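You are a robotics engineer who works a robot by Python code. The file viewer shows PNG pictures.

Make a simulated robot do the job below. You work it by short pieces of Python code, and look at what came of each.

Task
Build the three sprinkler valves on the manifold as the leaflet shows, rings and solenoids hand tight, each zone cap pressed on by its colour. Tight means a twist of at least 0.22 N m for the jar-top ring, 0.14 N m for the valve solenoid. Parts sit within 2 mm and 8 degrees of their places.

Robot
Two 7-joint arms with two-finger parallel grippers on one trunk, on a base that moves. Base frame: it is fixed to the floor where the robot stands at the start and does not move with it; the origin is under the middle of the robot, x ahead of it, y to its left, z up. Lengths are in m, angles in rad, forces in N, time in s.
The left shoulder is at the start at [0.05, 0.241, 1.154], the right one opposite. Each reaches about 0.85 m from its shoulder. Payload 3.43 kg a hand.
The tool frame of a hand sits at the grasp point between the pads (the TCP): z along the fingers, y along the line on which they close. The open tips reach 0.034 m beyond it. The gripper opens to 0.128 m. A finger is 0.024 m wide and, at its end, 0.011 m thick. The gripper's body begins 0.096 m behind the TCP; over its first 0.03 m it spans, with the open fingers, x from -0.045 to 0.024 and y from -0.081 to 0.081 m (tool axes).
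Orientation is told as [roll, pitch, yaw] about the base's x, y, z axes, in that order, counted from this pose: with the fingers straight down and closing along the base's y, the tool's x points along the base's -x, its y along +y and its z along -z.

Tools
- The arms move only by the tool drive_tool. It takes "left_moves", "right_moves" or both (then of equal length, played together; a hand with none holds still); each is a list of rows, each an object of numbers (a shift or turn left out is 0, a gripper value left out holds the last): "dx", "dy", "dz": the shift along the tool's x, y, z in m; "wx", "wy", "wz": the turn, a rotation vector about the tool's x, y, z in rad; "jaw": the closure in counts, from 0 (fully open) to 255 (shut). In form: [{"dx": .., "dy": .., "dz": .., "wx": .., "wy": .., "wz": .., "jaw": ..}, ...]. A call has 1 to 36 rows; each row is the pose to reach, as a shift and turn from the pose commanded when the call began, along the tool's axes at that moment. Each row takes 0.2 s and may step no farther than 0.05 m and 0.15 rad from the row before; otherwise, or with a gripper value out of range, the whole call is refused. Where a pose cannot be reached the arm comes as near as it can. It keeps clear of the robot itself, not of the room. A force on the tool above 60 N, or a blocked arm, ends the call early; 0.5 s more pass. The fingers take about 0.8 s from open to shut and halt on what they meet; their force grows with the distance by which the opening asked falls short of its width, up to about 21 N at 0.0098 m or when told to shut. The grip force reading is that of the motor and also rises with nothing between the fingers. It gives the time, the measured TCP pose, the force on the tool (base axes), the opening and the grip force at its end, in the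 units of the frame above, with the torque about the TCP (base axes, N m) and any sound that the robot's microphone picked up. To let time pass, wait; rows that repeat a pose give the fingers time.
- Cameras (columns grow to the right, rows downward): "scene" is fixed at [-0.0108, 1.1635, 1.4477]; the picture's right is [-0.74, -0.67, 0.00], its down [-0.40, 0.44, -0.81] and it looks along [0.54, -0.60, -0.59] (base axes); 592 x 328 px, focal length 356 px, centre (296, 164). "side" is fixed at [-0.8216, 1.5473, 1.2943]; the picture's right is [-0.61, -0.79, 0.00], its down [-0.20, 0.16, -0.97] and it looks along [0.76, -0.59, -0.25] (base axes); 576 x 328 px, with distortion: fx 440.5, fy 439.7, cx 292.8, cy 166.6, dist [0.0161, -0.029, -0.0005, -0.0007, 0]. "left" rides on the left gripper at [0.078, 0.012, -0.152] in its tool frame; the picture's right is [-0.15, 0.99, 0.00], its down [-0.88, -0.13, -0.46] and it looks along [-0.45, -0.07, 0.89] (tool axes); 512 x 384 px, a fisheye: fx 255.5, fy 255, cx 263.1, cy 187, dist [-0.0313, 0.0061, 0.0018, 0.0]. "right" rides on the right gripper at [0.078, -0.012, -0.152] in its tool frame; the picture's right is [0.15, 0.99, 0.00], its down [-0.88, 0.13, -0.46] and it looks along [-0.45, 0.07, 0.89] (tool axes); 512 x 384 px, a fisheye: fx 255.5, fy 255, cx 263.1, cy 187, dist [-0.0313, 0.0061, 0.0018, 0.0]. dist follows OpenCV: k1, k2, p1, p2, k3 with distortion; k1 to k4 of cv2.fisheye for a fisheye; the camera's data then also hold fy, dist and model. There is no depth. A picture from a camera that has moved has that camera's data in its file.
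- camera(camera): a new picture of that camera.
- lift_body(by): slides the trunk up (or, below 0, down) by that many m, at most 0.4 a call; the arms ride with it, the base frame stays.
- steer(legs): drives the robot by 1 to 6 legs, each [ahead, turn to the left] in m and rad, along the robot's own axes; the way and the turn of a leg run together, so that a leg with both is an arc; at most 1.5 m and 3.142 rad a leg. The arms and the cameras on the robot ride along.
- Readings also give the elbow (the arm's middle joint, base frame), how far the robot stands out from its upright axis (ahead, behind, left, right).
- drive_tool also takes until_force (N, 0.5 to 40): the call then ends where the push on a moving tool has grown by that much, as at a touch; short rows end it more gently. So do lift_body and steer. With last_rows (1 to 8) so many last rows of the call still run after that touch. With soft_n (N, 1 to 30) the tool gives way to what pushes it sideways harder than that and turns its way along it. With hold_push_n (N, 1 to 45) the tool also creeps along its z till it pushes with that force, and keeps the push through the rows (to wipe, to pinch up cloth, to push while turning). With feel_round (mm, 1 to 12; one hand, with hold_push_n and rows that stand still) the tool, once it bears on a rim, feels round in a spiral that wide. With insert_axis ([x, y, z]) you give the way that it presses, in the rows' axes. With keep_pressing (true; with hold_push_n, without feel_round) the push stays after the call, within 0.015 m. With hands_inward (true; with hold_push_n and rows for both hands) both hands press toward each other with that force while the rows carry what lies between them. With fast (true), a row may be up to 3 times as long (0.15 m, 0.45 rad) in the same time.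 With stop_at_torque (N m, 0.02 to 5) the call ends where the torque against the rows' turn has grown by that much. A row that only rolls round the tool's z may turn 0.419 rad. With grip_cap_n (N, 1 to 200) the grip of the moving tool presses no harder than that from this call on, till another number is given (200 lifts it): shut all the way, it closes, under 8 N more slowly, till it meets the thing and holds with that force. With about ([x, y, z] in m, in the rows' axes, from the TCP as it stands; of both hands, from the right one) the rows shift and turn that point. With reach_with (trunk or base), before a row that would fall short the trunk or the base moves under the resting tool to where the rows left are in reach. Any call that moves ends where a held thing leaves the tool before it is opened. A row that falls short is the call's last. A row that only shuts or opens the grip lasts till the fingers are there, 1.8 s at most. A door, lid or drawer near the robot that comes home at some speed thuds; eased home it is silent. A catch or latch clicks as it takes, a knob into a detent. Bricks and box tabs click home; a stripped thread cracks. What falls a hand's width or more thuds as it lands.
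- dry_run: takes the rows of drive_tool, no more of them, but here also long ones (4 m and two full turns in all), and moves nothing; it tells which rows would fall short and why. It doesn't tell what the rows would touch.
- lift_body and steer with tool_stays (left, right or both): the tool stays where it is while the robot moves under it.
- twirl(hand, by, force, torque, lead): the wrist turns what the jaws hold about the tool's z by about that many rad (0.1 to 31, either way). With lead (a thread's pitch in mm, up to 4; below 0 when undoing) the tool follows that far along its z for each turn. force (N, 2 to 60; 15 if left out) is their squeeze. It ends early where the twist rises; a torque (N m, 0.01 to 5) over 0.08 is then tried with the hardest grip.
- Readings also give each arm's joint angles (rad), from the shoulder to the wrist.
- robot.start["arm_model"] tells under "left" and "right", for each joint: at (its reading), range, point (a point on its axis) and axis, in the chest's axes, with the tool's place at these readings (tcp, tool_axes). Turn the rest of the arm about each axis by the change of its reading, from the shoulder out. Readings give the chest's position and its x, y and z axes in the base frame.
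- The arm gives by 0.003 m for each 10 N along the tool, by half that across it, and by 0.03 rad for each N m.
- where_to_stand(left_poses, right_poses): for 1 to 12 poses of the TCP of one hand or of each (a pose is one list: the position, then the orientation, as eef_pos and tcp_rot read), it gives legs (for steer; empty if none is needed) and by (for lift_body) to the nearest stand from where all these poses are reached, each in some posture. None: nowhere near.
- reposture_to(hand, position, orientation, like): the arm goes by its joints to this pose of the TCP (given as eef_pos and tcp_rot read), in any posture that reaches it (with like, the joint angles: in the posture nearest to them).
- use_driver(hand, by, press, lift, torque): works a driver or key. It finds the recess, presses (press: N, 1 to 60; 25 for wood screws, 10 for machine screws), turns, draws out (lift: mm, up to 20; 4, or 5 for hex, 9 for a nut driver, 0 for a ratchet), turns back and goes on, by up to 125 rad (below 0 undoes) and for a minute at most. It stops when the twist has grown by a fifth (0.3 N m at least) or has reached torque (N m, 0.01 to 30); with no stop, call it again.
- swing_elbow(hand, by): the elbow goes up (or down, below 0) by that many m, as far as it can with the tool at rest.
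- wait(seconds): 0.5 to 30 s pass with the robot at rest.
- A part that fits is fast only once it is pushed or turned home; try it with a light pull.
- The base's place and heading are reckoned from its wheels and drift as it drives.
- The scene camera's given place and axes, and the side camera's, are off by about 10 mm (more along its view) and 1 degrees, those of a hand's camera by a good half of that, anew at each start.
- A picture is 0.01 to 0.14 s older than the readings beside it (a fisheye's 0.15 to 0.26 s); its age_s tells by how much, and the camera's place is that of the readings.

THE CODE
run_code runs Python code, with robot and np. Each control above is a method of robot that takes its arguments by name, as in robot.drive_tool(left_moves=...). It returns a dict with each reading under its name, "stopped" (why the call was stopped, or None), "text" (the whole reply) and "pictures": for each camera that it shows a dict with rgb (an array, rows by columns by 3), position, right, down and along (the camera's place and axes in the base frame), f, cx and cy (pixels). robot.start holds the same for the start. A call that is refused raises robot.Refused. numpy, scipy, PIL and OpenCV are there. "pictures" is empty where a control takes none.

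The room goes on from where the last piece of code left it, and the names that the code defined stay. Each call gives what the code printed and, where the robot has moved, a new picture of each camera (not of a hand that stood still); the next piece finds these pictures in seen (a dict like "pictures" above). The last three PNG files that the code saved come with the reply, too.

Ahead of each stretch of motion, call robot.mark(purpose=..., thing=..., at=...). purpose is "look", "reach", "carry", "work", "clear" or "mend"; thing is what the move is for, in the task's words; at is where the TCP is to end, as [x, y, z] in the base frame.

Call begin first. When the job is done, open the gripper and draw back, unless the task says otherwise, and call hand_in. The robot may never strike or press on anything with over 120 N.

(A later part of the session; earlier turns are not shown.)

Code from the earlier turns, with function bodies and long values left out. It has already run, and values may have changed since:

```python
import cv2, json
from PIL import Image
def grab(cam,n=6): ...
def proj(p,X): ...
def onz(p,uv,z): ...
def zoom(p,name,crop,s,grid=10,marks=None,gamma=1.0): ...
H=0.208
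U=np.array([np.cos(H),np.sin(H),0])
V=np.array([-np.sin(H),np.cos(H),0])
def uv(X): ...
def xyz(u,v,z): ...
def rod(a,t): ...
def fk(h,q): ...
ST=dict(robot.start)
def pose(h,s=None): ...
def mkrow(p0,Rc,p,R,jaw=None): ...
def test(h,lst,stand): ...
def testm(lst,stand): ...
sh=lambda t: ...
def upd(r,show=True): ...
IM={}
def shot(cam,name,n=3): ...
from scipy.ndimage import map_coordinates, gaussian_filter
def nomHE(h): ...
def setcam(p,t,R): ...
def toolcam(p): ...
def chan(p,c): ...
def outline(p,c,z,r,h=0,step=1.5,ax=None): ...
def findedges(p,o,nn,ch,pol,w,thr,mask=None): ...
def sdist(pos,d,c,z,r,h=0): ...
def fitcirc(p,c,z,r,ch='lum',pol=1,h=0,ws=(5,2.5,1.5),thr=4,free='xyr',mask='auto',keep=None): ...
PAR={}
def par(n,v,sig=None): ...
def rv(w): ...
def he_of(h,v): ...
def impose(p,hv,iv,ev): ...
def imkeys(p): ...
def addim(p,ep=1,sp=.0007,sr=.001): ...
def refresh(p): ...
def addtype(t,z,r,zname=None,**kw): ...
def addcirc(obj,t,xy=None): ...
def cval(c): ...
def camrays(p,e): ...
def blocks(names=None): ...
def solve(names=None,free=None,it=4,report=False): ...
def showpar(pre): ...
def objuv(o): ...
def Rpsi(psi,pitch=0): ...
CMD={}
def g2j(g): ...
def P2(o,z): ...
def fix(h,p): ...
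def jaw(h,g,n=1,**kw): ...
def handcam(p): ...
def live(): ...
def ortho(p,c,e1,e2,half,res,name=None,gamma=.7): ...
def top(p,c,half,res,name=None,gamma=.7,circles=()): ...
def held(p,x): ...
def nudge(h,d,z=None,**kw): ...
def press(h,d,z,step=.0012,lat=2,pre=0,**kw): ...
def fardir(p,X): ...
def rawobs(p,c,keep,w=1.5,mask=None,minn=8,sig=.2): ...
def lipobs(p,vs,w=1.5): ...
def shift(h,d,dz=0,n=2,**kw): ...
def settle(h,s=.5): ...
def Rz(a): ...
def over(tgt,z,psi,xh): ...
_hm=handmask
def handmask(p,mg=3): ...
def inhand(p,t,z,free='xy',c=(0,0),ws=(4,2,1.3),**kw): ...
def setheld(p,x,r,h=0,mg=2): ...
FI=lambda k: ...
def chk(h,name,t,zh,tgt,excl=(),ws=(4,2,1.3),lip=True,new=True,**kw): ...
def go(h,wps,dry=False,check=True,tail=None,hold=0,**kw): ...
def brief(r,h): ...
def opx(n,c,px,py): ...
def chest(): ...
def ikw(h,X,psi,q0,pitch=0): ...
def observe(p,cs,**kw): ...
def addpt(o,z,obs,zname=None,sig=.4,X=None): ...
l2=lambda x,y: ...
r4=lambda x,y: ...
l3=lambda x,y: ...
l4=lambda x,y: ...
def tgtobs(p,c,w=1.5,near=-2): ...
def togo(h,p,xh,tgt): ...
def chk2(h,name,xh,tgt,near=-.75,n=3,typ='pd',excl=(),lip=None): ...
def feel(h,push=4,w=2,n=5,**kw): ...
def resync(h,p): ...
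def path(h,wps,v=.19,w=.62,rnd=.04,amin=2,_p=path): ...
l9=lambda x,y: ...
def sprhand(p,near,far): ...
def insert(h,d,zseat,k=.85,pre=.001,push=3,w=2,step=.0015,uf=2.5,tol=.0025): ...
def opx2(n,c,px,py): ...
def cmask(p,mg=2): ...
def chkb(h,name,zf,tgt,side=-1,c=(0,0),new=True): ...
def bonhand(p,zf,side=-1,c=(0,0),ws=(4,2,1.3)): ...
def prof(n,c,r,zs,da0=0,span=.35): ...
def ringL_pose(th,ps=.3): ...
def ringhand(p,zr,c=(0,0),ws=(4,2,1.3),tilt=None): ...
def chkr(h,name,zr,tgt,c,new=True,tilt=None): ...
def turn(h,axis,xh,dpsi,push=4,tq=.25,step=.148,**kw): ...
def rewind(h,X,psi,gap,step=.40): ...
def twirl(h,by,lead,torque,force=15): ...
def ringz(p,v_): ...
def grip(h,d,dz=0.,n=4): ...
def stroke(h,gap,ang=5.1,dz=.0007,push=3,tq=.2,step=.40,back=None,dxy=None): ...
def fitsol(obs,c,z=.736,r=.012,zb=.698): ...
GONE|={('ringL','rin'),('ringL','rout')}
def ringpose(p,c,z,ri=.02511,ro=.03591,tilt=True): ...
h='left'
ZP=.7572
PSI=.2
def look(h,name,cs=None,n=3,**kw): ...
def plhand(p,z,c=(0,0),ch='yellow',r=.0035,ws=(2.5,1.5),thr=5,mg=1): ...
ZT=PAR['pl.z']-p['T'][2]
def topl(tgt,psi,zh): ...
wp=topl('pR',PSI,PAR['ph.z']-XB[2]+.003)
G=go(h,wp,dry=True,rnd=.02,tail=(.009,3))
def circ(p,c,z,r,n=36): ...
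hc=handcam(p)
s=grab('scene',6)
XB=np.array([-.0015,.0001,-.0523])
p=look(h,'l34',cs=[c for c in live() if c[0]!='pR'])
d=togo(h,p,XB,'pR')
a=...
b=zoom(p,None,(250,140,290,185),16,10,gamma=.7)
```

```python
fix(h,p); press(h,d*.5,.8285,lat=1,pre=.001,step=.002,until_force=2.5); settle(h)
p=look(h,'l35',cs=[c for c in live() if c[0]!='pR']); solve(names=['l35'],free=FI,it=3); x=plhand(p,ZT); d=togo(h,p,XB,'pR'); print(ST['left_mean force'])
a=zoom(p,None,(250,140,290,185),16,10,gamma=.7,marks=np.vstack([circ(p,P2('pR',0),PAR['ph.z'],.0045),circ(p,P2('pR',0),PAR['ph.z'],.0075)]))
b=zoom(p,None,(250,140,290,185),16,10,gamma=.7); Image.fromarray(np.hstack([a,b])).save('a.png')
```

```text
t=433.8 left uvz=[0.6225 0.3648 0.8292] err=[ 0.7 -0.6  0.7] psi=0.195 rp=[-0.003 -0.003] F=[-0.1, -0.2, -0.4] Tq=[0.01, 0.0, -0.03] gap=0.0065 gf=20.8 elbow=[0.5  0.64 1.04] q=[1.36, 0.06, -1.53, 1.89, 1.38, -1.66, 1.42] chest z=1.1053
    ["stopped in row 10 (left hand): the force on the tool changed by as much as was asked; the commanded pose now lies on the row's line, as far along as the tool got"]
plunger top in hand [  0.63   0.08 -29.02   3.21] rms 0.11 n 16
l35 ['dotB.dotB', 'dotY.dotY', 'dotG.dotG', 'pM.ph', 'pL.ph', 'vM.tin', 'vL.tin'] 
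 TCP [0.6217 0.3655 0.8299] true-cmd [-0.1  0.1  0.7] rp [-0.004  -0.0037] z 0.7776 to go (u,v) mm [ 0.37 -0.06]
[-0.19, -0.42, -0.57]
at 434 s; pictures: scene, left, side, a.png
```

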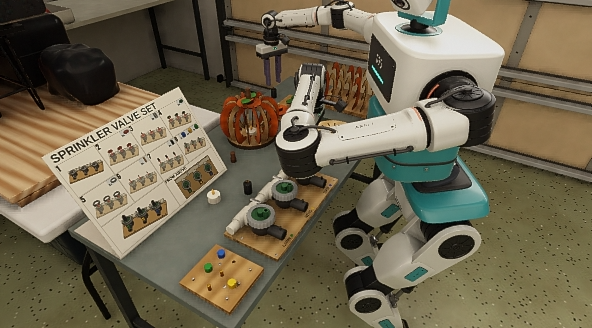

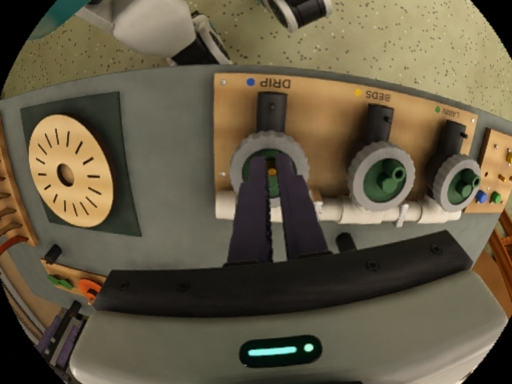

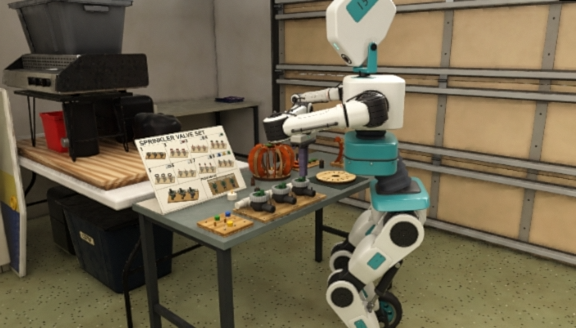

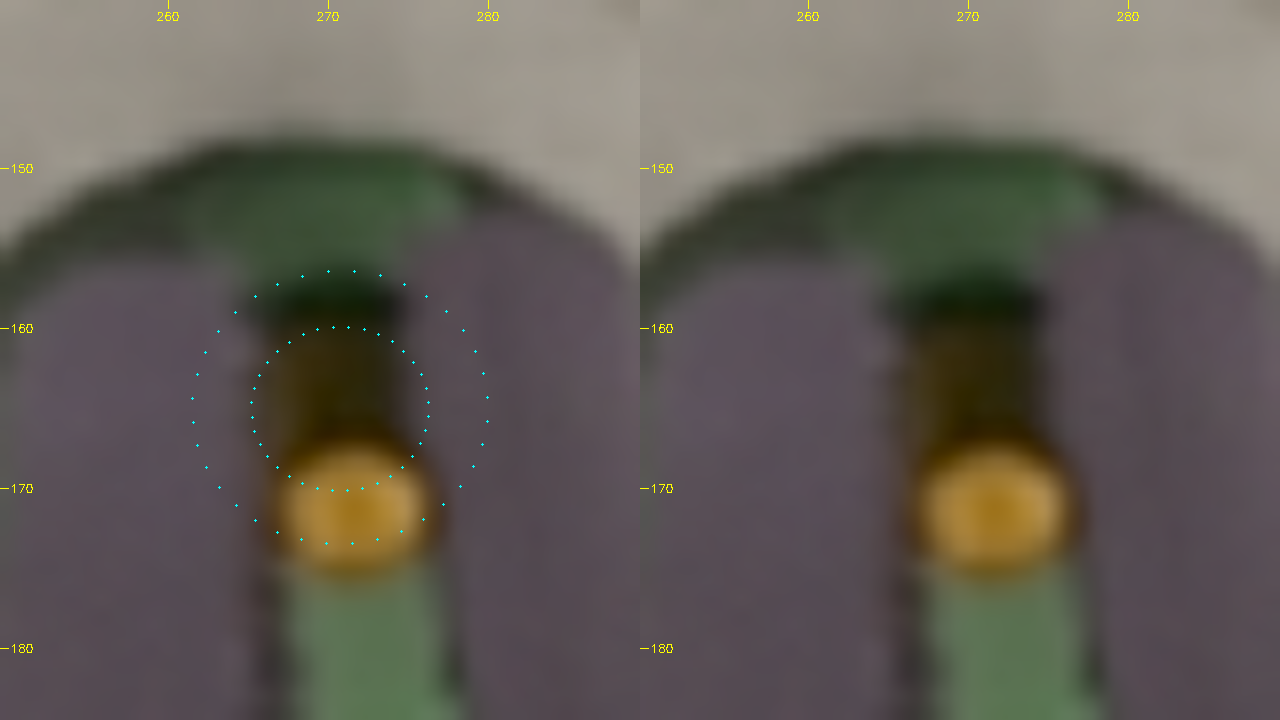

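```python
def topick(src,pl,name):
    robot.mark(purpose='clear',thing='brass plunger in its port',at=(CMD[h][0]+[0,0,.03]).tolist())
    jaw(h,.02)
    robot.mark(purpose='reach',thing='next brass plunger',at=P2(pl,ZP).tolist())
    a=CMD[h][0]
    wp=[(np.r_[a[:2],.866],PSI,.02),(P2(pl,.85)-.04*V,PSI,.02),(P2(pl,.795),PSI,.02),(P2(pl,ZP),PSI,.02)]
    G=go(h,wp,dry=True,rnd=.02,tail=(.009,3)); print(np.array([uv(g[:3]) for g in G]).round(3).tolist())
    go(h,wp,rnd=.02,tail=(.009,3)); settle(h)
    p=look(h,name,cs=[c for c in live() if c[0]!=src]); solve(names=[name],free=FI,it=3)
    zt=PAR['pl.z']-p['T'][2]; c=Rz(-(PSI+H))@(P2(pl,0)-np.r_[p['T'][:2],0]); x=plhand(p,zt,c); print('model',c[:2]*1e3,'T',uv(p['T']))
    return p,x
GONE.add(('pR','ph'))
fix(h,p); p,x=topick('pR','plB','l36')
a=zoom(p,None,(250,140,290,185),16,10,gamma=.8,marks=p['he']); s=grab('scene',6); b=zoom(s,None,(265,140,345,230),8,10,gamma=.8)
Image.fromarray(np.hstack([a,b])).save('a.png')
```

```text
t=435.1 left uvz=[0.6224 0.3647 0.8293] err=[ 0.8 -0.8 -0.6] psi=0.195 rp=[-0.003 -0.003] F=[0.2, 0.0, 0.6] Tq=[-0.03, 0.02, -0.01] gap=0.0202 gf=0.1 elbow=[0.5  0.64 1.04] q=[1.36, 0.06, -1.53, 1.89, 1.38, -1.66, 1.42] chest z=1.1053
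18 every row is in reach
[[0.622, 0.366, 0.849], [0.623, 0.384, 0.865], [0.624, 0.42, 0.864], [0.626, 0.455, 0.862], [0.628, 0.49, 0.86], [0.63, 0.526, 0.859], [0.632, 0.561, 0.857], [0.634, 0.596, 0.856], [0.635, 0.631, 0.854], [0.637, 0.667, 0.853], [0.639, 0.702, 0.851], [0.64, 0.733, 0.841], [0.64, 0.754, 0.813], [0.64, 0.767, 0.782], [0.64, 0.767, 0.766]]
t=439.1 left uvz=[0.6405 0.7679 0.7568] err=[ 0.1  0.5 -0.4] psi=0.195 rp=[-0.003 -0.003] F=[-0.2, 0.6, 0.6] Tq=[-0.02, -0.01, -0.01] gap=0.0202 gf=0.1 elbow=[0.34 0.76 1.04] q=[1.27, 0.7, -1.45, 1.33, 1.37, -1.44, 0.23] chest z=1.1082
plunger top in hand [ -0.85   0.28 -29.35   3.2 ] rms 0.14 n 16
model [-0.8643  0.3632] T [0.6413 0.7672 0.7574]
at 440 s; pictures: scene, left, side, a.png
```

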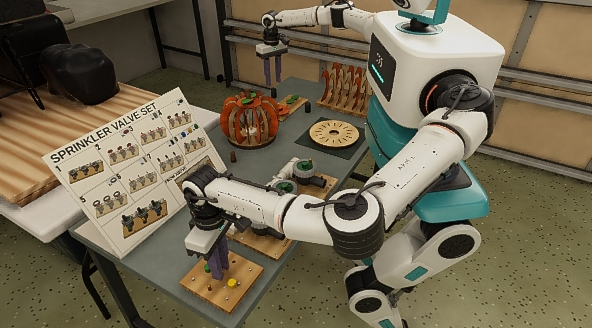

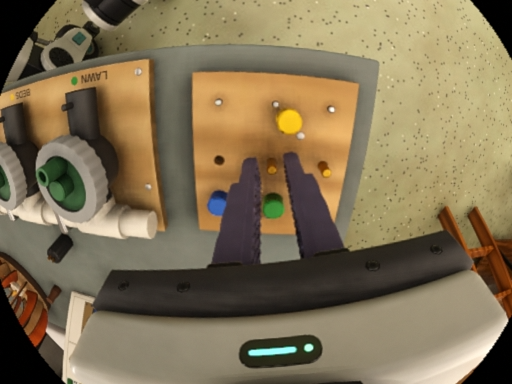

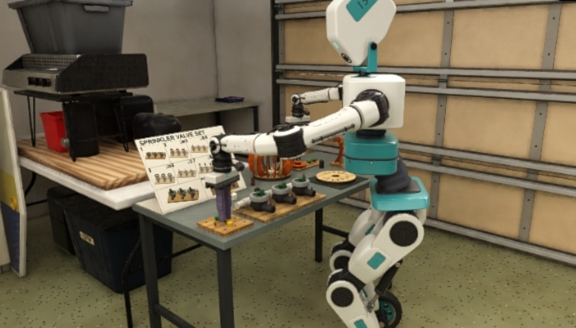

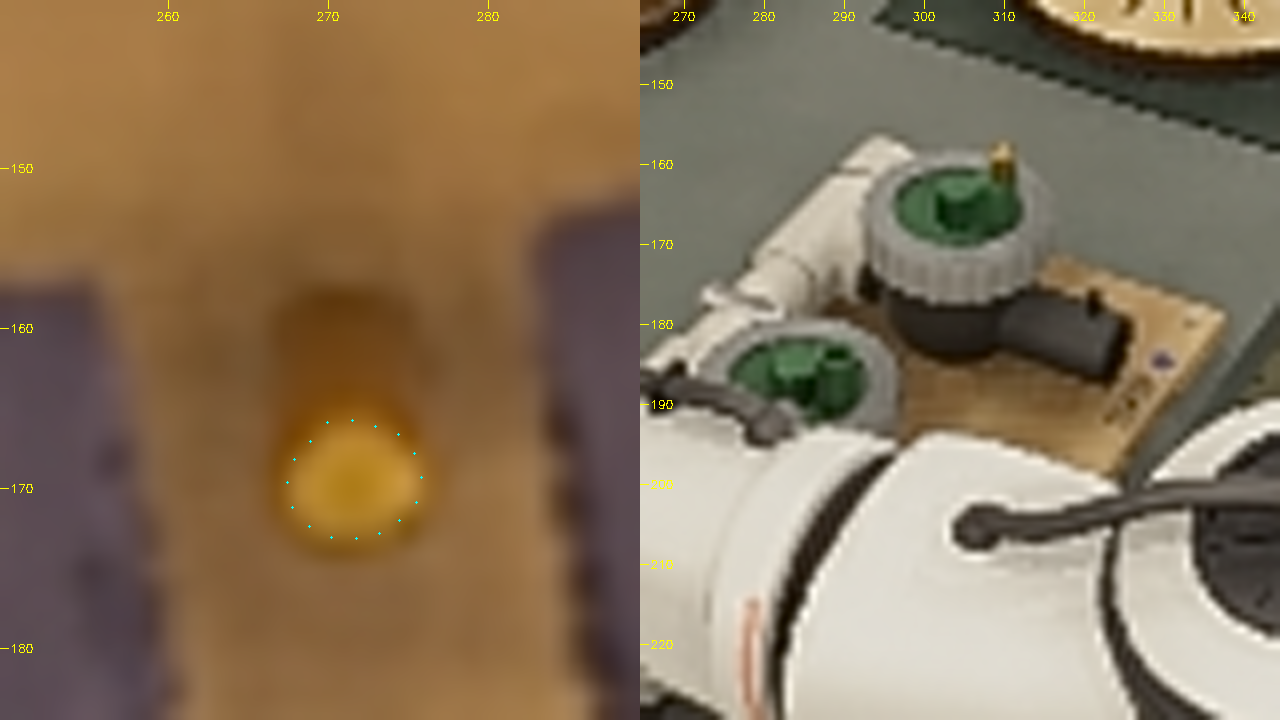

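```python
def plfoot(p,z):
    hc=handcam(p); I=gaussian_filter(p['rgb'].astype(np.float32),(.4,.4,0)); Y=I[...,0]-I[...,1]
    rr=np.arange(149,160,.1); v=map_coordinates(Y,[rr[:,None]+0*np.zeros(5),0*rr[:,None]+np.linspace(269.3,271.3,5)],order=3).mean(1)
    lo,hi=v[:20].mean(),v[-20:].mean(); k=np.where(v<(lo+hi)/2)[0].max(); X=onz(hc,(270.3,rr[k]),z); print('foot row %.1f centre x %.2f (lo %.0f hi %.0f)'%(rr[k],X[0]*1e3+3.5,lo,hi)); return X[0]+.0035
plfoot(IM['l33'],-.0523); plfoot(IM['l34'],-.0523)
def tohover(p,x,tgt,name):
    global XB,ZT
    ZT=x[2]; fix(h,p); jaw(h,None); XB=np.array([x[0]+.0002,0.,ZT-.024]); a=CMD[h][0].copy(); tg=over(tgt,PAR['ph.z']-XB[2]+.0035,PSI,XB)
    robot.mark(purpose='carry',thing='brass plunger to its port',at=over(tgt,.831,PSI,XB).tolist())
    wp=[(np.r_[a[:2],.81],None,None),(np.r_[a[:2]+(tg-a)[:2]*.1,.872],None,None),(np.r_[tg[:2]+.008*V[:2],.876],PSI,None),(tg,PSI,None)]
    go(h,wp,rnd=.02,tail=(.012,4)); settle(h)
    p=look(h,name,cs=[c for c in live() if c[0]!=tgt]); solve(names=[name],free=FI,it=3); xt=plhand(p,ZT); xf=plfoot(p,XB[2]); d=togo(h,p,XB,tgt)
    show(p,tgt); return p,d
def show(p,tgt):
    a=zoom(p,None,(250,140,290,185),16,10,gamma=.7,marks=np.vstack([circ(p,P2(tgt,0),PAR['ph.z'],.0045),circ(p,P2(tgt,0),PAR['ph.z'],.0075)]))
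    b=zoom(p,None,(250,140,290,185),16,10,gamma=.7); Image.fromarray(np.hstack([a,b])).save('a.png')
p,d=tohover(p,x,'pM','l37')
```

```text
foot row 154.8 centre x -1.42 (lo -16 hi 26)
foot row 154.5 centre x -1.69 (lo -19 hi 24)
t=440.3 left uvz=[0.6404 0.7676 0.7568] err=[-0.9  0.4 -0.6] psi=0.195 rp=[-0.003 -0.003] F=[-0.6, 0.7, -0.5] Tq=[0.06, 0.01, 0.0] gap=0.0068 gf=21.2 elbow=[0.34 0.76 1.04] q=[1.27, 0.7, -1.45, 1.33, 1.37, -1.44, 0.23] chest z=1.1082
t=443.8 left uvz=[0.621  0.4829 0.8477] err=[-1.1 -0.5 -0.9] psi=0.198 rp=[-0.001  0.002] F=[-0.3, -0.1, -0.6] Tq=[-0.01, 0.01, 0.02] gap=0.0068 gf=21.0 elbow=[0.43 0.72 1.05] q=[1.38, 0.38, -1.45, 1.96, 1.43, -1.68, 1.15] chest z=1.1071
plunger top in hand [ -0.19   0.13 -29.35   3.09] rms 0.26 n 16
foot row 154.3 centre x -1.49 (lo -20 hi 27)
l37 ['dotB.dotB', 'dotY.dotY', 'dotG.dotG', 'pL.ph', 'vR.tin', 'vL.tin'] 
 TCP [0.6219 0.4826 0.848 ] true-cmd [-0.2 -0.7 -0.7] rp [-0.0013  0.0012] z 0.7946 to go (u,v) mm [0.22 0.83]
at 444 s; pictures: scene, left, side, a.png
```

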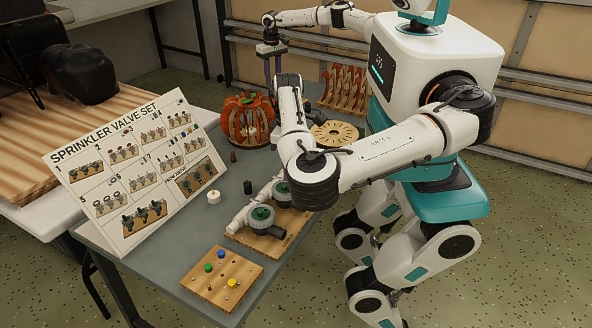

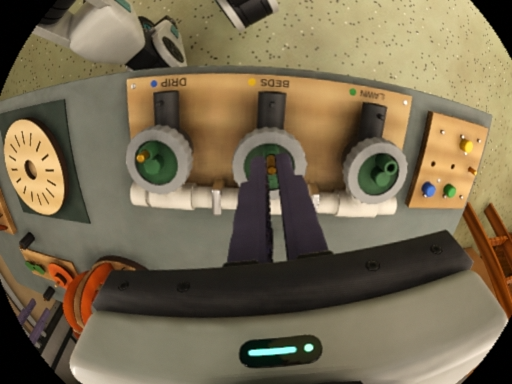

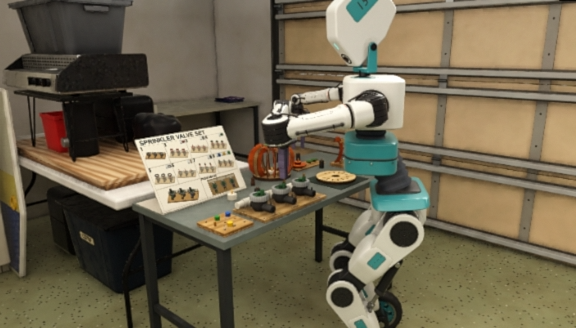

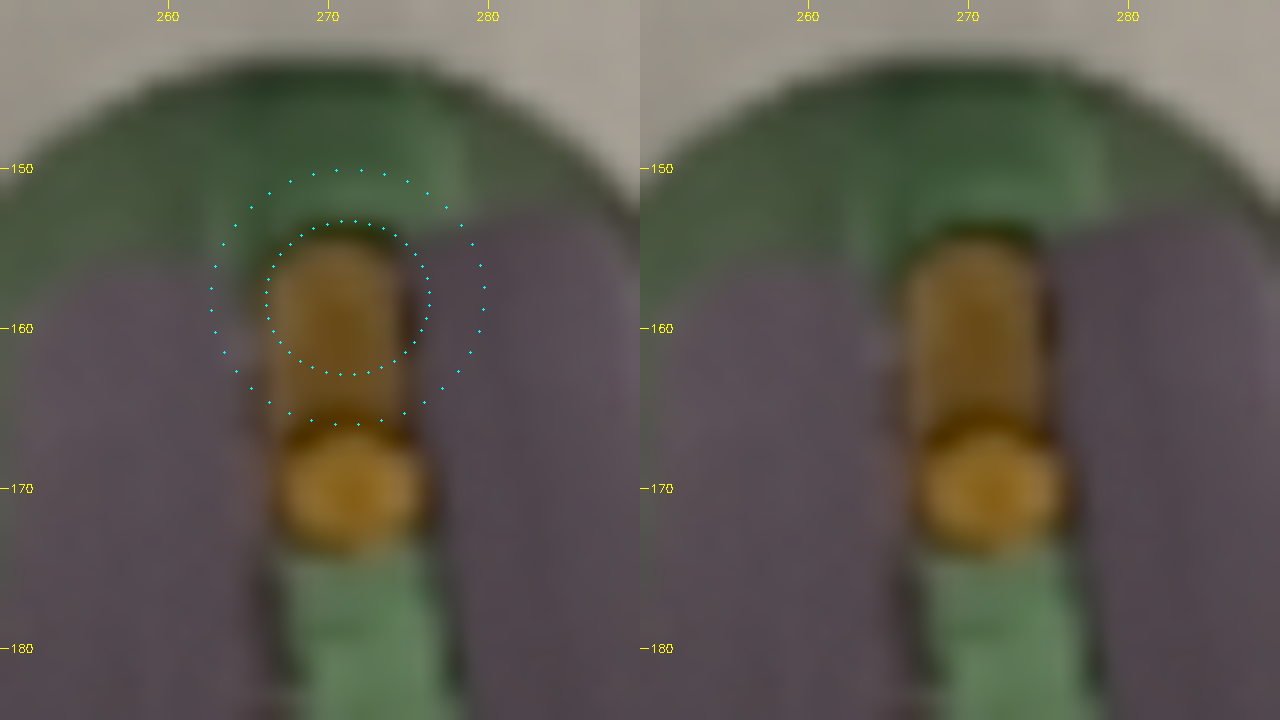

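```python
fix(h,p); dd=.0005*U+.0006*V
press(h,dd,.8285,lat=1,pre=.0003,step=.002,until_force=2.5); settle(h)
p=look(h,'l38',cs=[c for c in live() if c[0]!='pM']); solve(names=['l38'],free=FI,it=3); x=plhand(p,ZT); d=togo(h,p,XB,'pM'); print(ST['left_mean force']); show(p,'pM')
```

```text
t=447.1 left uvz=[0.6229 0.4833 0.8319] err=[0.5 0.1 3.4] psi=0.198 rp=[-0.001  0.002] F=[0.7, 0.6, 0.3] Tq=[-0.01, 0.01, 0.01] gap=0.0068 gf=20.6 elbow=[0.43 0.71 1.05] q=[1.37, 0.39, -1.49, 1.94, 1.4, -1.64, 1.14] chest z=1.1067
    ["stopped in row 11 (left hand): the force on the tool changed by as much as was asked; the commanded pose now lies on the row's line, as far along as the tool got"]
plunger top in hand [ -0.46   0.15 -29.35   3.12] rms 0.12 n 16
l38 ['dotB.dotB', 'dotY.dotY', 'dotG.dotG', 'pL.ph', 'vR.tin', 'vL.tin'] 
 TCP [0.6227 0.4838 0.8321] true-cmd [0.3 0.7 0.2] rp [-0.0016  0.0018] z 0.7788 to go (u,v) mm [-0.52 -0.41]
[-0.55, -0.02, 0.5]
at 448 s; pictures: scene, left, side, a.png
```

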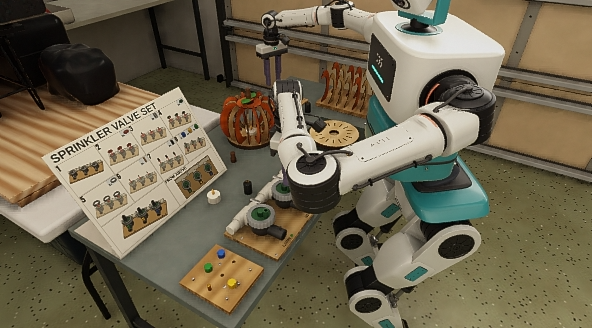

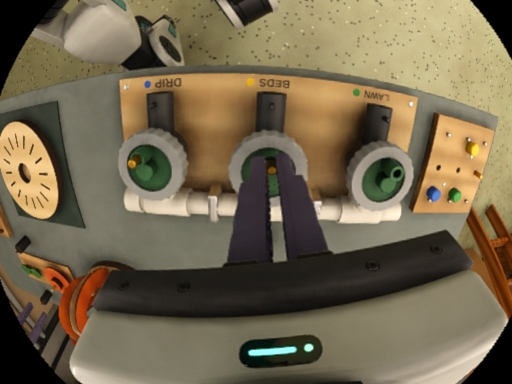

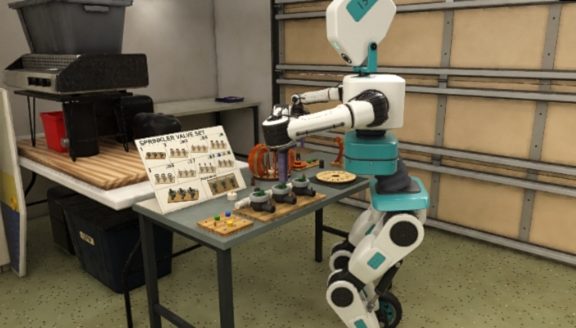

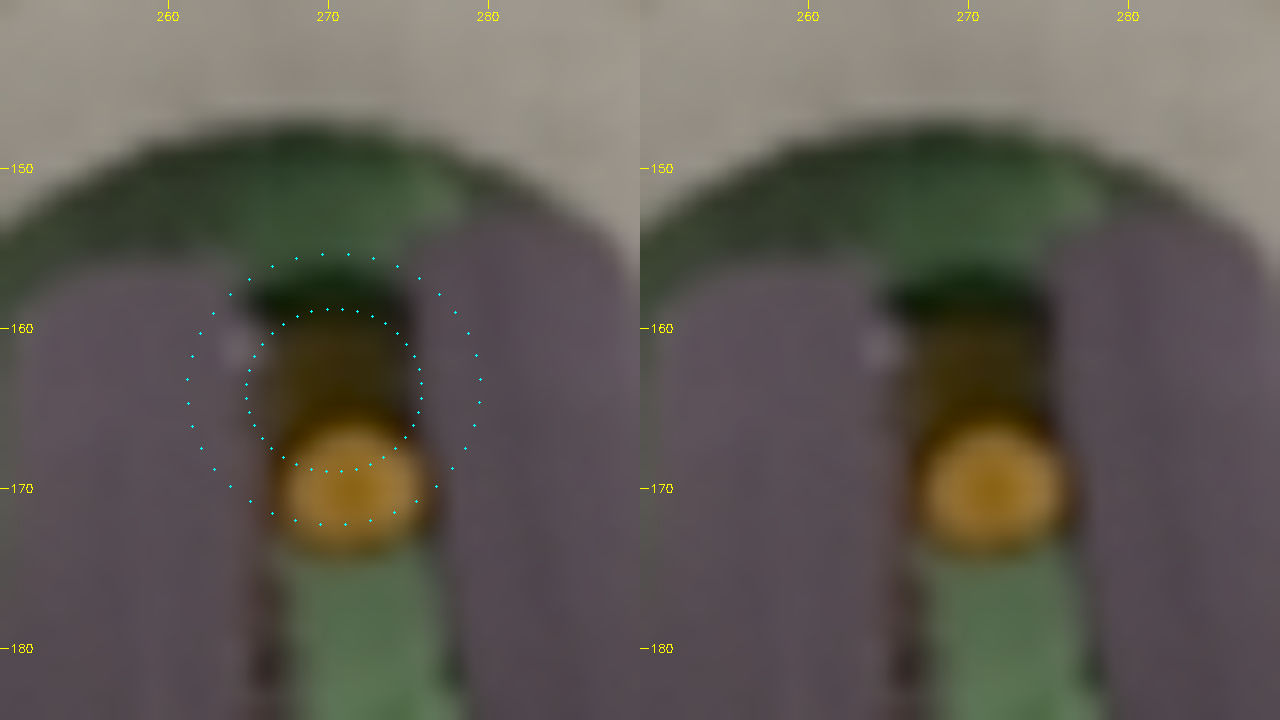

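```python
GONE.add(('pM','ph'))
fix(h,p); p,x=topick('pM','plC','l39')
Image.fromarray(zoom(p,None,(250,140,290,185),16,10,gamma=.8,marks=p['he'])).save('b.png')
assert abs(x[0])<.003 and abs(x[1])<.0009,x
p,d=tohover(p,x,'pL','l40')
```

```text
t=448.4 left uvz=[0.6229 0.4833 0.8319] err=[ 0.3 -0.6 -0.2] psi=0.198 rp=[-0.001  0.002] F=[-0.7, -0.5, 0.1] Tq=[-0.02, -0.01, 0.03] gap=0.0198 gf=0.0 elbow=[0.43 0.71 1.05] q=[1.37, 0.39, -1.49, 1.94, 1.4, -1.64, 1.14] chest z=1.1068
16 every row is in reach
[[0.623, 0.484, 0.851], [0.624, 0.504, 0.865], [0.626, 0.539, 0.863], [0.628, 0.574, 0.861], [0.63, 0.608, 0.859], [0.633, 0.643, 0.857], [0.635, 0.678, 0.855], [0.637, 0.713, 0.853], [0.639, 0.748, 0.851], [0.641, 0.778, 0.84], [0.641, 0.799, 0.813], [0.641, 0.811, 0.782], [0.641, 0.812, 0.766]]
t=451.8 left uvz=[0.6414 0.8119 0.7575] err=[0.7 0.3 0.3] psi=0.198 rp=[-0.001  0.002] F=[0.4, 0.1, 1.2] Tq=[-0.01, -0.01, 0.03] gap=0.0198 gf=0.1 elbow=[0.35 0.76 1.04] q=[1.29, 0.68, -1.45, 1.16, 1.4, -1.43, 0.08] chest z=1.1072
plunger top in hand [ -0.1    0.39 -29.16   3.04] rms 0.12 n 16
model [0.1587 0.6498] T [0.6407 0.8109 0.7572]
t=453.1 left uvz=[0.6412 0.8121 0.7576] err=[0.6 1.2 0.4] psi=0.198 rp=[-0.001  0.002] F=[0.3, -0.5, -0.3] Tq=[-0.01, 0.01, -0.02] gap=0.007 gf=21.0 elbow=[0.35 0.76 1.04] q=[1.29, 0.69, -1.45, 1.16, 1.4, -1.43, 0.08] chest z=1.1072
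t=456.2 left uvz=[0.6224 0.5998 0.847 ] err=[-0.1 -1.1 -1.4] psi=0.198 rp=[-0.001  0.002] F=[-0.4, -0.3, 0.2] Tq=[0.01, -0.03, 0.01] gap=0.007 gf=21.0 elbow=[0.37 0.76 1.06] q=[1.4, 0.64, -1.43, 1.86, 1.45, -1.65, 0.81] chest z=1.1054
plunger top in hand [  0.12   0.09 -29.16   3.07] rms 0.15 n 16
foot row 154.9 centre x -1.02 (lo -20 hi 19)
l40 ['dotB.dotB', 'dotY.dotY', 'dotG.dotG', 'vR.tin', 'vM.tin'] 
 TCP [0.6229 0.6001 0.8476] true-cmd [ 0.4 -0.8 -0.8] rp [-0.0016  0.0015] z 0.7945 to go (u,v) mm [-0.38  0.87]
at 457 s; pictures: scene, left, side, b.png, a.png
```

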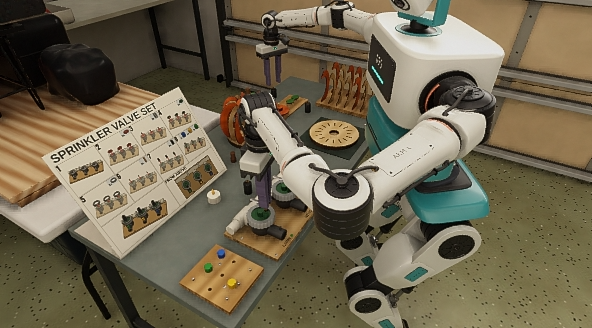

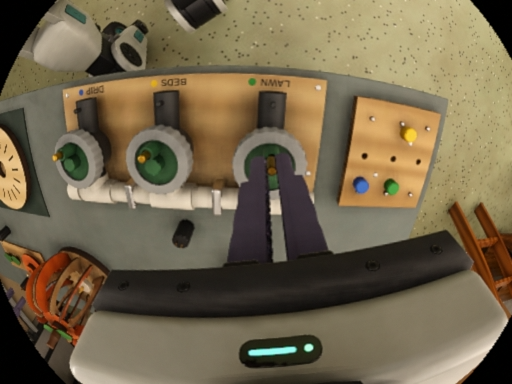

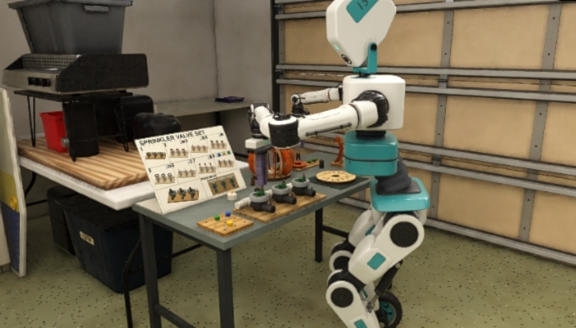

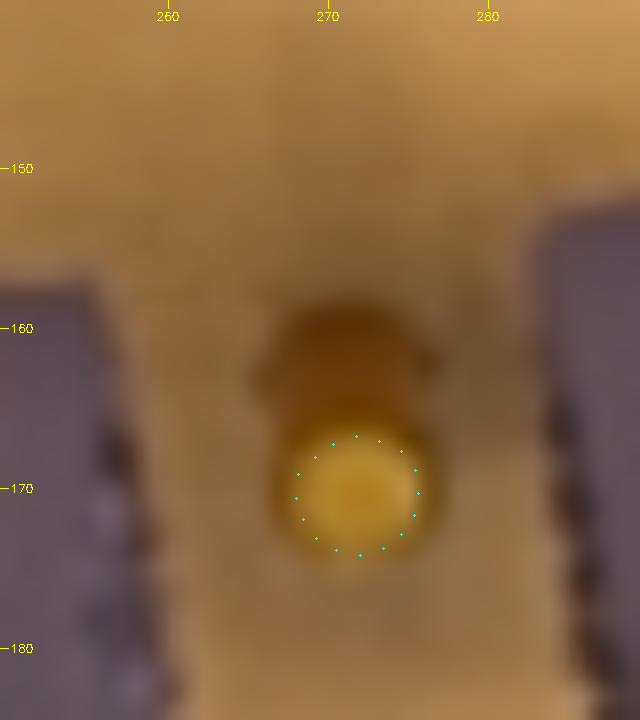

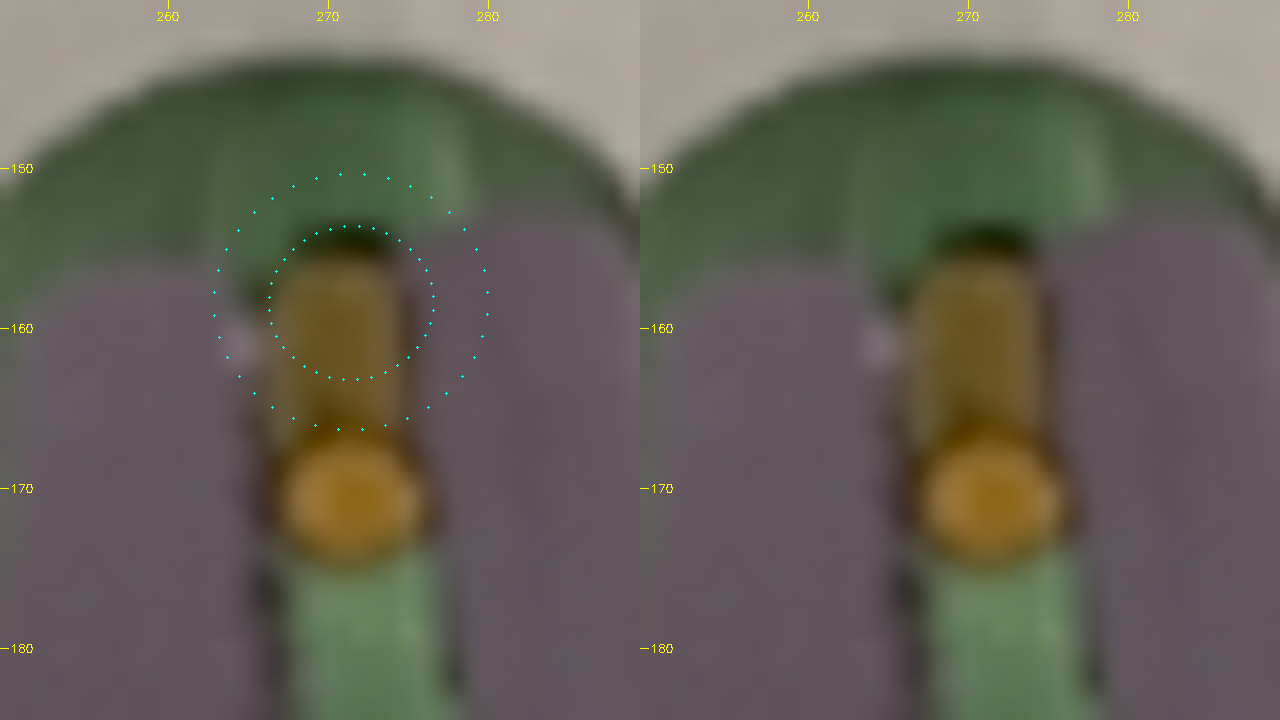

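```python
fix(h,p); dd=-.0002*U+.0004*V
press(h,dd,.829,lat=1,pre=.0003,step=.002,until_force=2.5); settle(h)
p=look(h,'l41',cs=[c for c in live() if c[0]!='pL']); solve(names=['l41'],free=FI,it=3); x=plhand(p,ZT); d=togo(h,p,XB,'pL'); print(ST['left_mean force']); show(p,'pL')
```

```text
t=459.5 left uvz=[0.623  0.6004 0.8329] err=[ 0.3 -0.1  3.9] psi=0.198 rp=[-0.001  0.002] F=[-0.5, 0.5, 1.0] Tq=[-0.02, 0.02, -0.02] gap=0.007 gf=20.8 elbow=[0.36 0.76 1.05] q=[1.37, 0.64, -1.44, 1.86, 1.42, -1.62, 0.8] chest z=1.1053
    ["stopped in row 11 (left hand): the force on the tool changed by as much as was asked; the commanded pose now lies on the row's line, as far along as the tool got"]
plunger top in hand [ -0.14   0.11 -29.16   3.19] rms 0.14 n 16
l41 ['dotB.dotB', 'dotY.dotY', 'dotG.dotG', 'vR.tin', 'vM.tin'] 
 TCP [0.6223 0.6006 0.8324] true-cmd [-0.4  0.1 -0.5] rp [-0.0014  0.0011] z 0.7792 to go (u,v) mm [0.19 0.39]
[0.04, -0.02, 0.61]
at 460 s; pictures: scene, left, side, a.png
```

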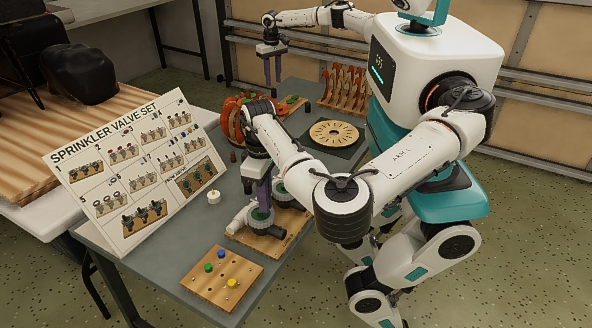

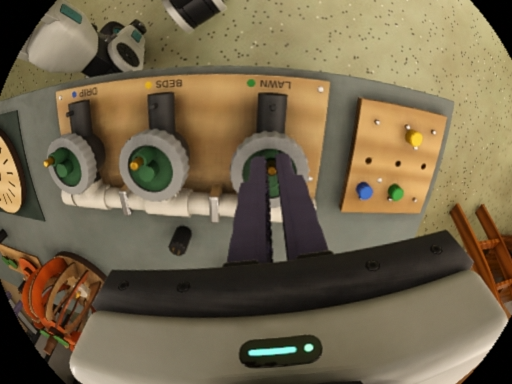

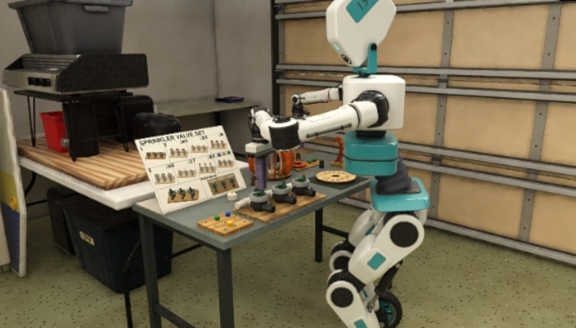

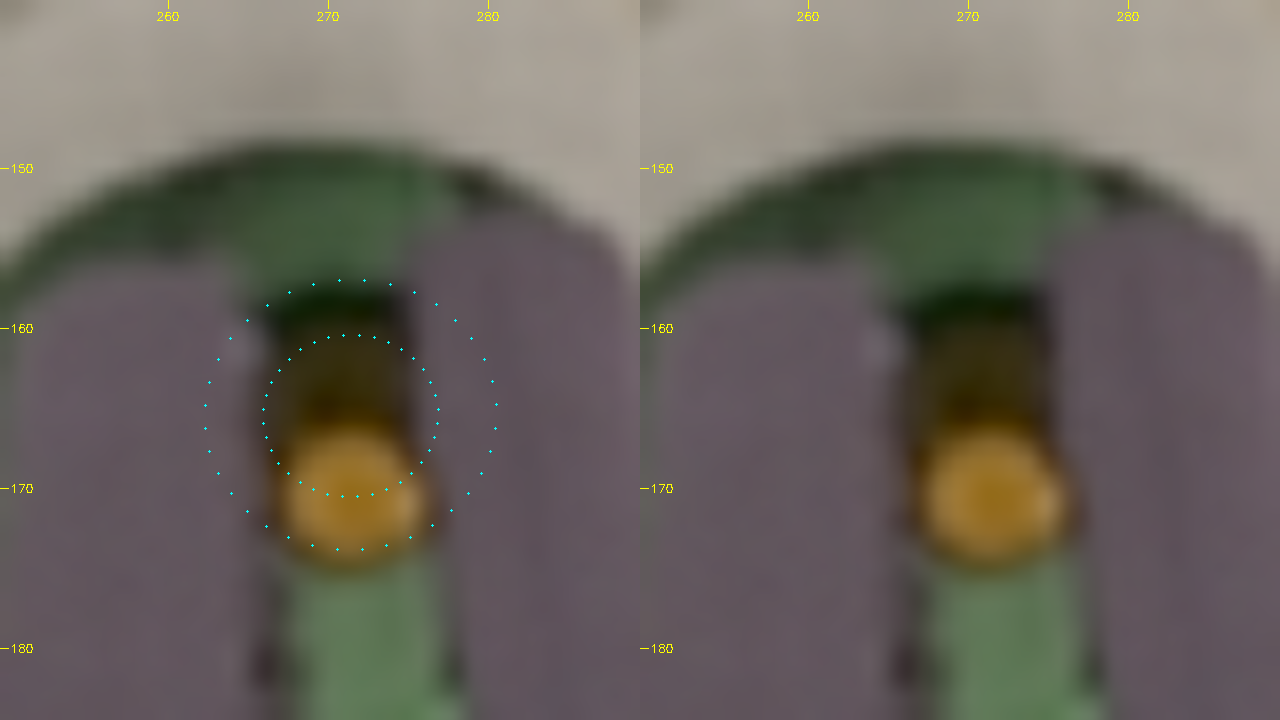

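```python
GONE.add(('pL','ph'))
solve(it=2)
print({k:round(float(PAR[k]),4) for k in ['board.z','ph.z','tring.z','tray.z','pl.z','cap.z']})
S1=xyz(.769,.485,.735)
ims=[]
for n in ['l24','l27','l28','l29','l40','l41']:
    q=IM[n]; c=proj(q,S1-[0,0,.018])[0]; x0,y0=int(c[0]-25),max(int(c[1]-27),0); ims.append(zoom(q,None,(x0,y0,x0+50,y0+54),8,0,gamma=.55))
Image.fromarray(np.vstack([np.hstack(ims[:3]),np.hstack(ims[3:])])).save('a.png')
x1=fitsol(['l24','l25','l27','l28','l29','l40','l41'],S1)
print([k for k in PAR if k.startswith('sol')])
q=grab('right',3); zoom(q,'b.png',(220,100,330,200),8,10,gamma=.55)
```

```text
{'board.z': 0.7102, 'ph.z': 0.7918, 'tring.z': 0.7715, 'tray.z': 0.7117, 'pl.z': 0.7281, 'cap.z': 0.7251}
[0.7686 0.4849 0.7369] r 0.0123 zb 0.6992 rms 0.28663115996367683 386
['sol1.x', 'sol1.y', 'sol2.x', 'sol2.y', 'sol3.x', 'sol3.y']
at 460 s; pictures: a.png, b.png
```

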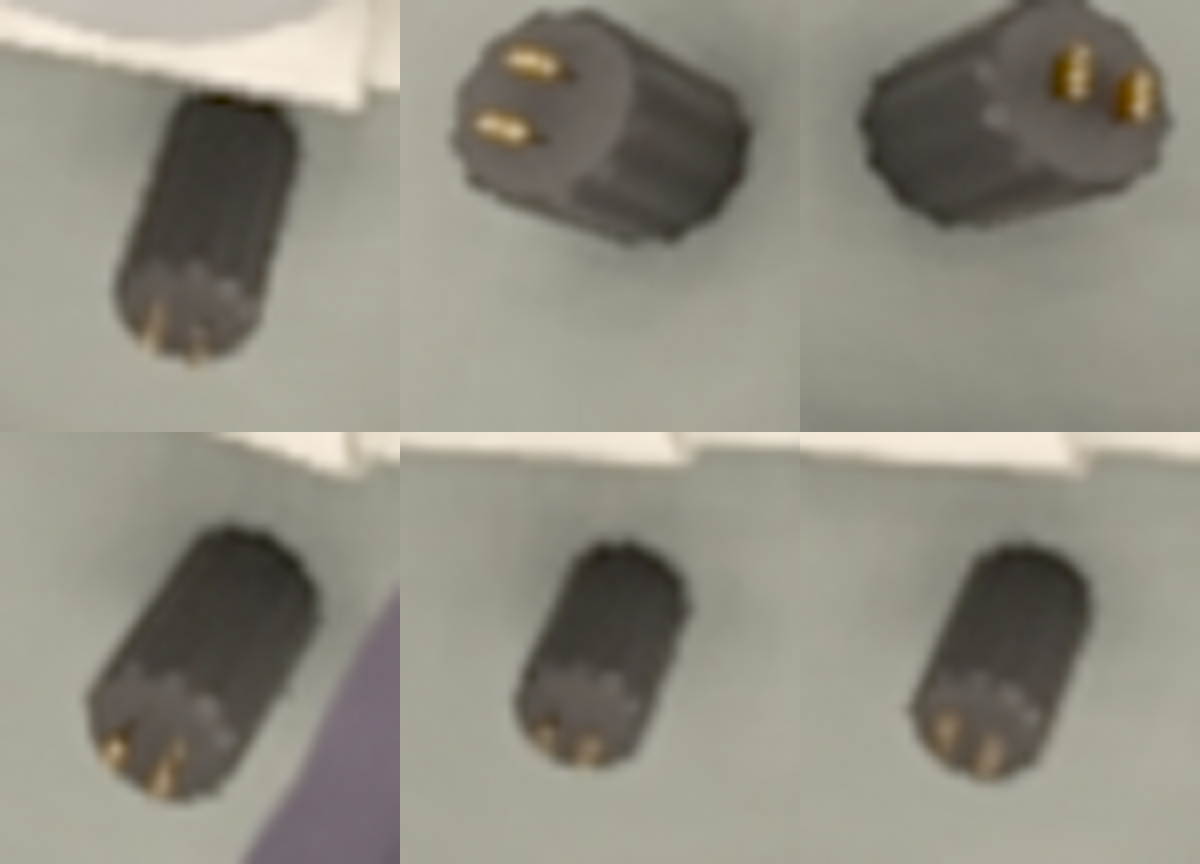

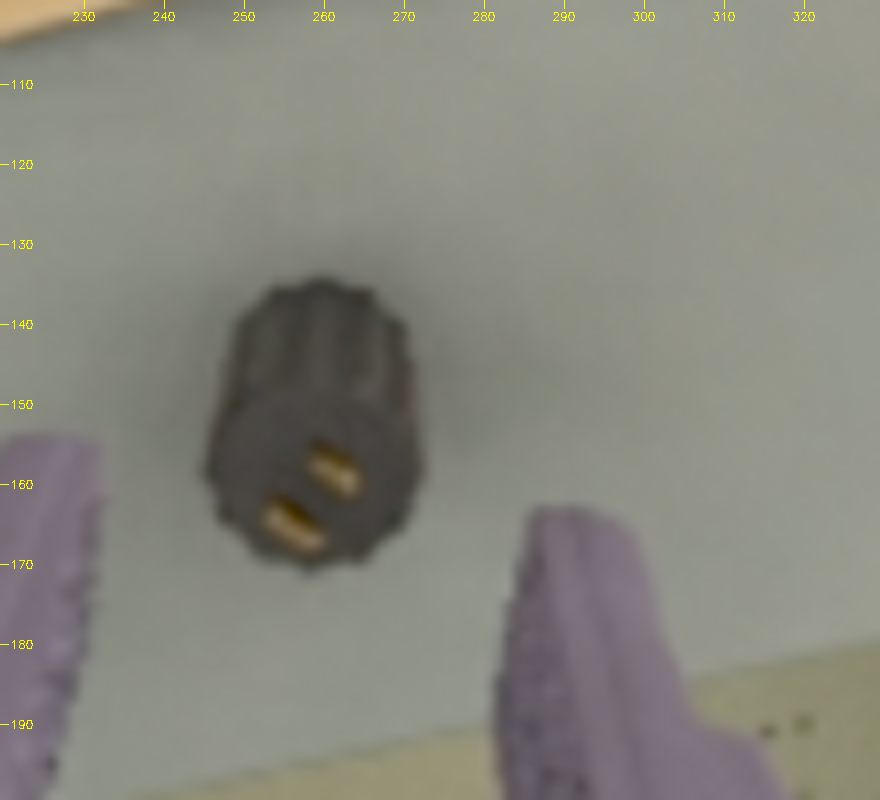

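```python
h='left'; fix(h,IM['l41']); S1=np.r_[x1[:2],.754]; ZB=.6992; HS=.0377
robot.mark(purpose='clear',thing='brass plunger in its port',at=(CMD[h][0]+[0,0,.02]).tolist())
jaw(h,.022)
robot.mark(purpose='reach',thing='first valve solenoid',at=S1.tolist())
a=CMD[h][0]
wp=[(np.r_[a[:2],.858],.28,.03),(np.r_[(S1+(a-S1)*.2)[:2],.835],.9,.042),(np.r_[S1[:2],.795],1.05,.042),(S1,1.05,.042)]
G=go(h,wp,dry=True,rnd=.018,tail=(.009,3)); print(np.array([np.r_[uv(g[:3]),g[3]] for g in G]).round(3).tolist())
go(h,wp,rnd=.018,tail=(.009,3)); settle(h)
def solhand(p,zt,c=(0,0),ws=(4,2,1.5),free='xyr',r=.0123,keep=None,thr=8):
    hc=handcam(p); m=cmask2(p)
    x,e,rms=fitcirc(hc,c,zt,r,'lum',-1,HS,ws=ws,thr=thr,free=free,mask=m,keep=keep); p['he']=e
    print('solenoid in hand',(x*1e3).round(2),'rms %.2f n %d'%(rms,len(e))); return x
def cmask2(p):
    I=gaussian_filter(p['rgb'].astype(np.float32),(.7,.7,0)); m=((I[...,2]-I[...,1]>4)&(_hm(p,4)>0)).astype(np.uint8); m[262:]=1
    return cv2.dilate(m,np.ones((5,5),np.uint8))
p=look(h,'l42'); solve(names=['l42'],free=FI,it=3); ZS=ZB+HS-p['T'][2]; print(uv(p['T']))
x=solhand(p,ZS); solhand(p,ZS,free='xyzr'); x=solhand(p,ZS)
zoom(p,'a.png',(225,125,320,210),10,10,gamma=.6,marks=p['he'])
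```

```text
t=460.6 left uvz=[0.623  0.6004 0.8329] err=[ 0.7 -0.1  0.5] psi=0.198 rp=[-0.001  0.002] F=[-0.1, -0.6, 0.5] Tq=[0.02, 0.0, -0.02] gap=0.0218 gf=0.1 elbow=[0.36 0.76 1.05] q=[1.37, 0.64, -1.44, 1.86, 1.42, -1.62, 0.8] chest z=1.1053
12 every row is in reach
[[0.624, 0.599, 0.85, 0.265], [0.643, 0.584, 0.854, 0.388], [0.666, 0.566, 0.849, 0.511], [0.689, 0.548, 0.845, 0.634], [0.712, 0.529, 0.84, 0.758], [0.736, 0.511, 0.834, 0.88], [0.756, 0.495, 0.812, 0.988], [0.769, 0.485, 0.78, 1.05], [0.769, 0.485, 0.763, 1.05]]
t=463.3 left uvz=[0.7692 0.4848 0.7521] err=[ 0.6 -0.1 -1.9] psi=1.050 rp=[-0.001  0.   ] F=[0.3, 0.5, 0.5] Tq=[-0.03, 0.05, 0.05] gap=0.0417 gf=0.0 elbow=[0.5  0.62 1.01] q=[1.27, 0.01, -1.5, 1.16, 1.26, -1.51, 1.6] chest z=1.104
[0.7689 0.4841 0.7528]
solenoid in hand [  0.26   0.25 -15.95  12.37] rms 0.33 n 84
solenoid in hand [  0.02   0.26 -15.39  12.32] rms 0.34 n 84
solenoid in hand [  0.26   0.25 -15.95  12.37] rms 0.33 n 84
at 464 s; pictures: scene, left, side, a.png
```

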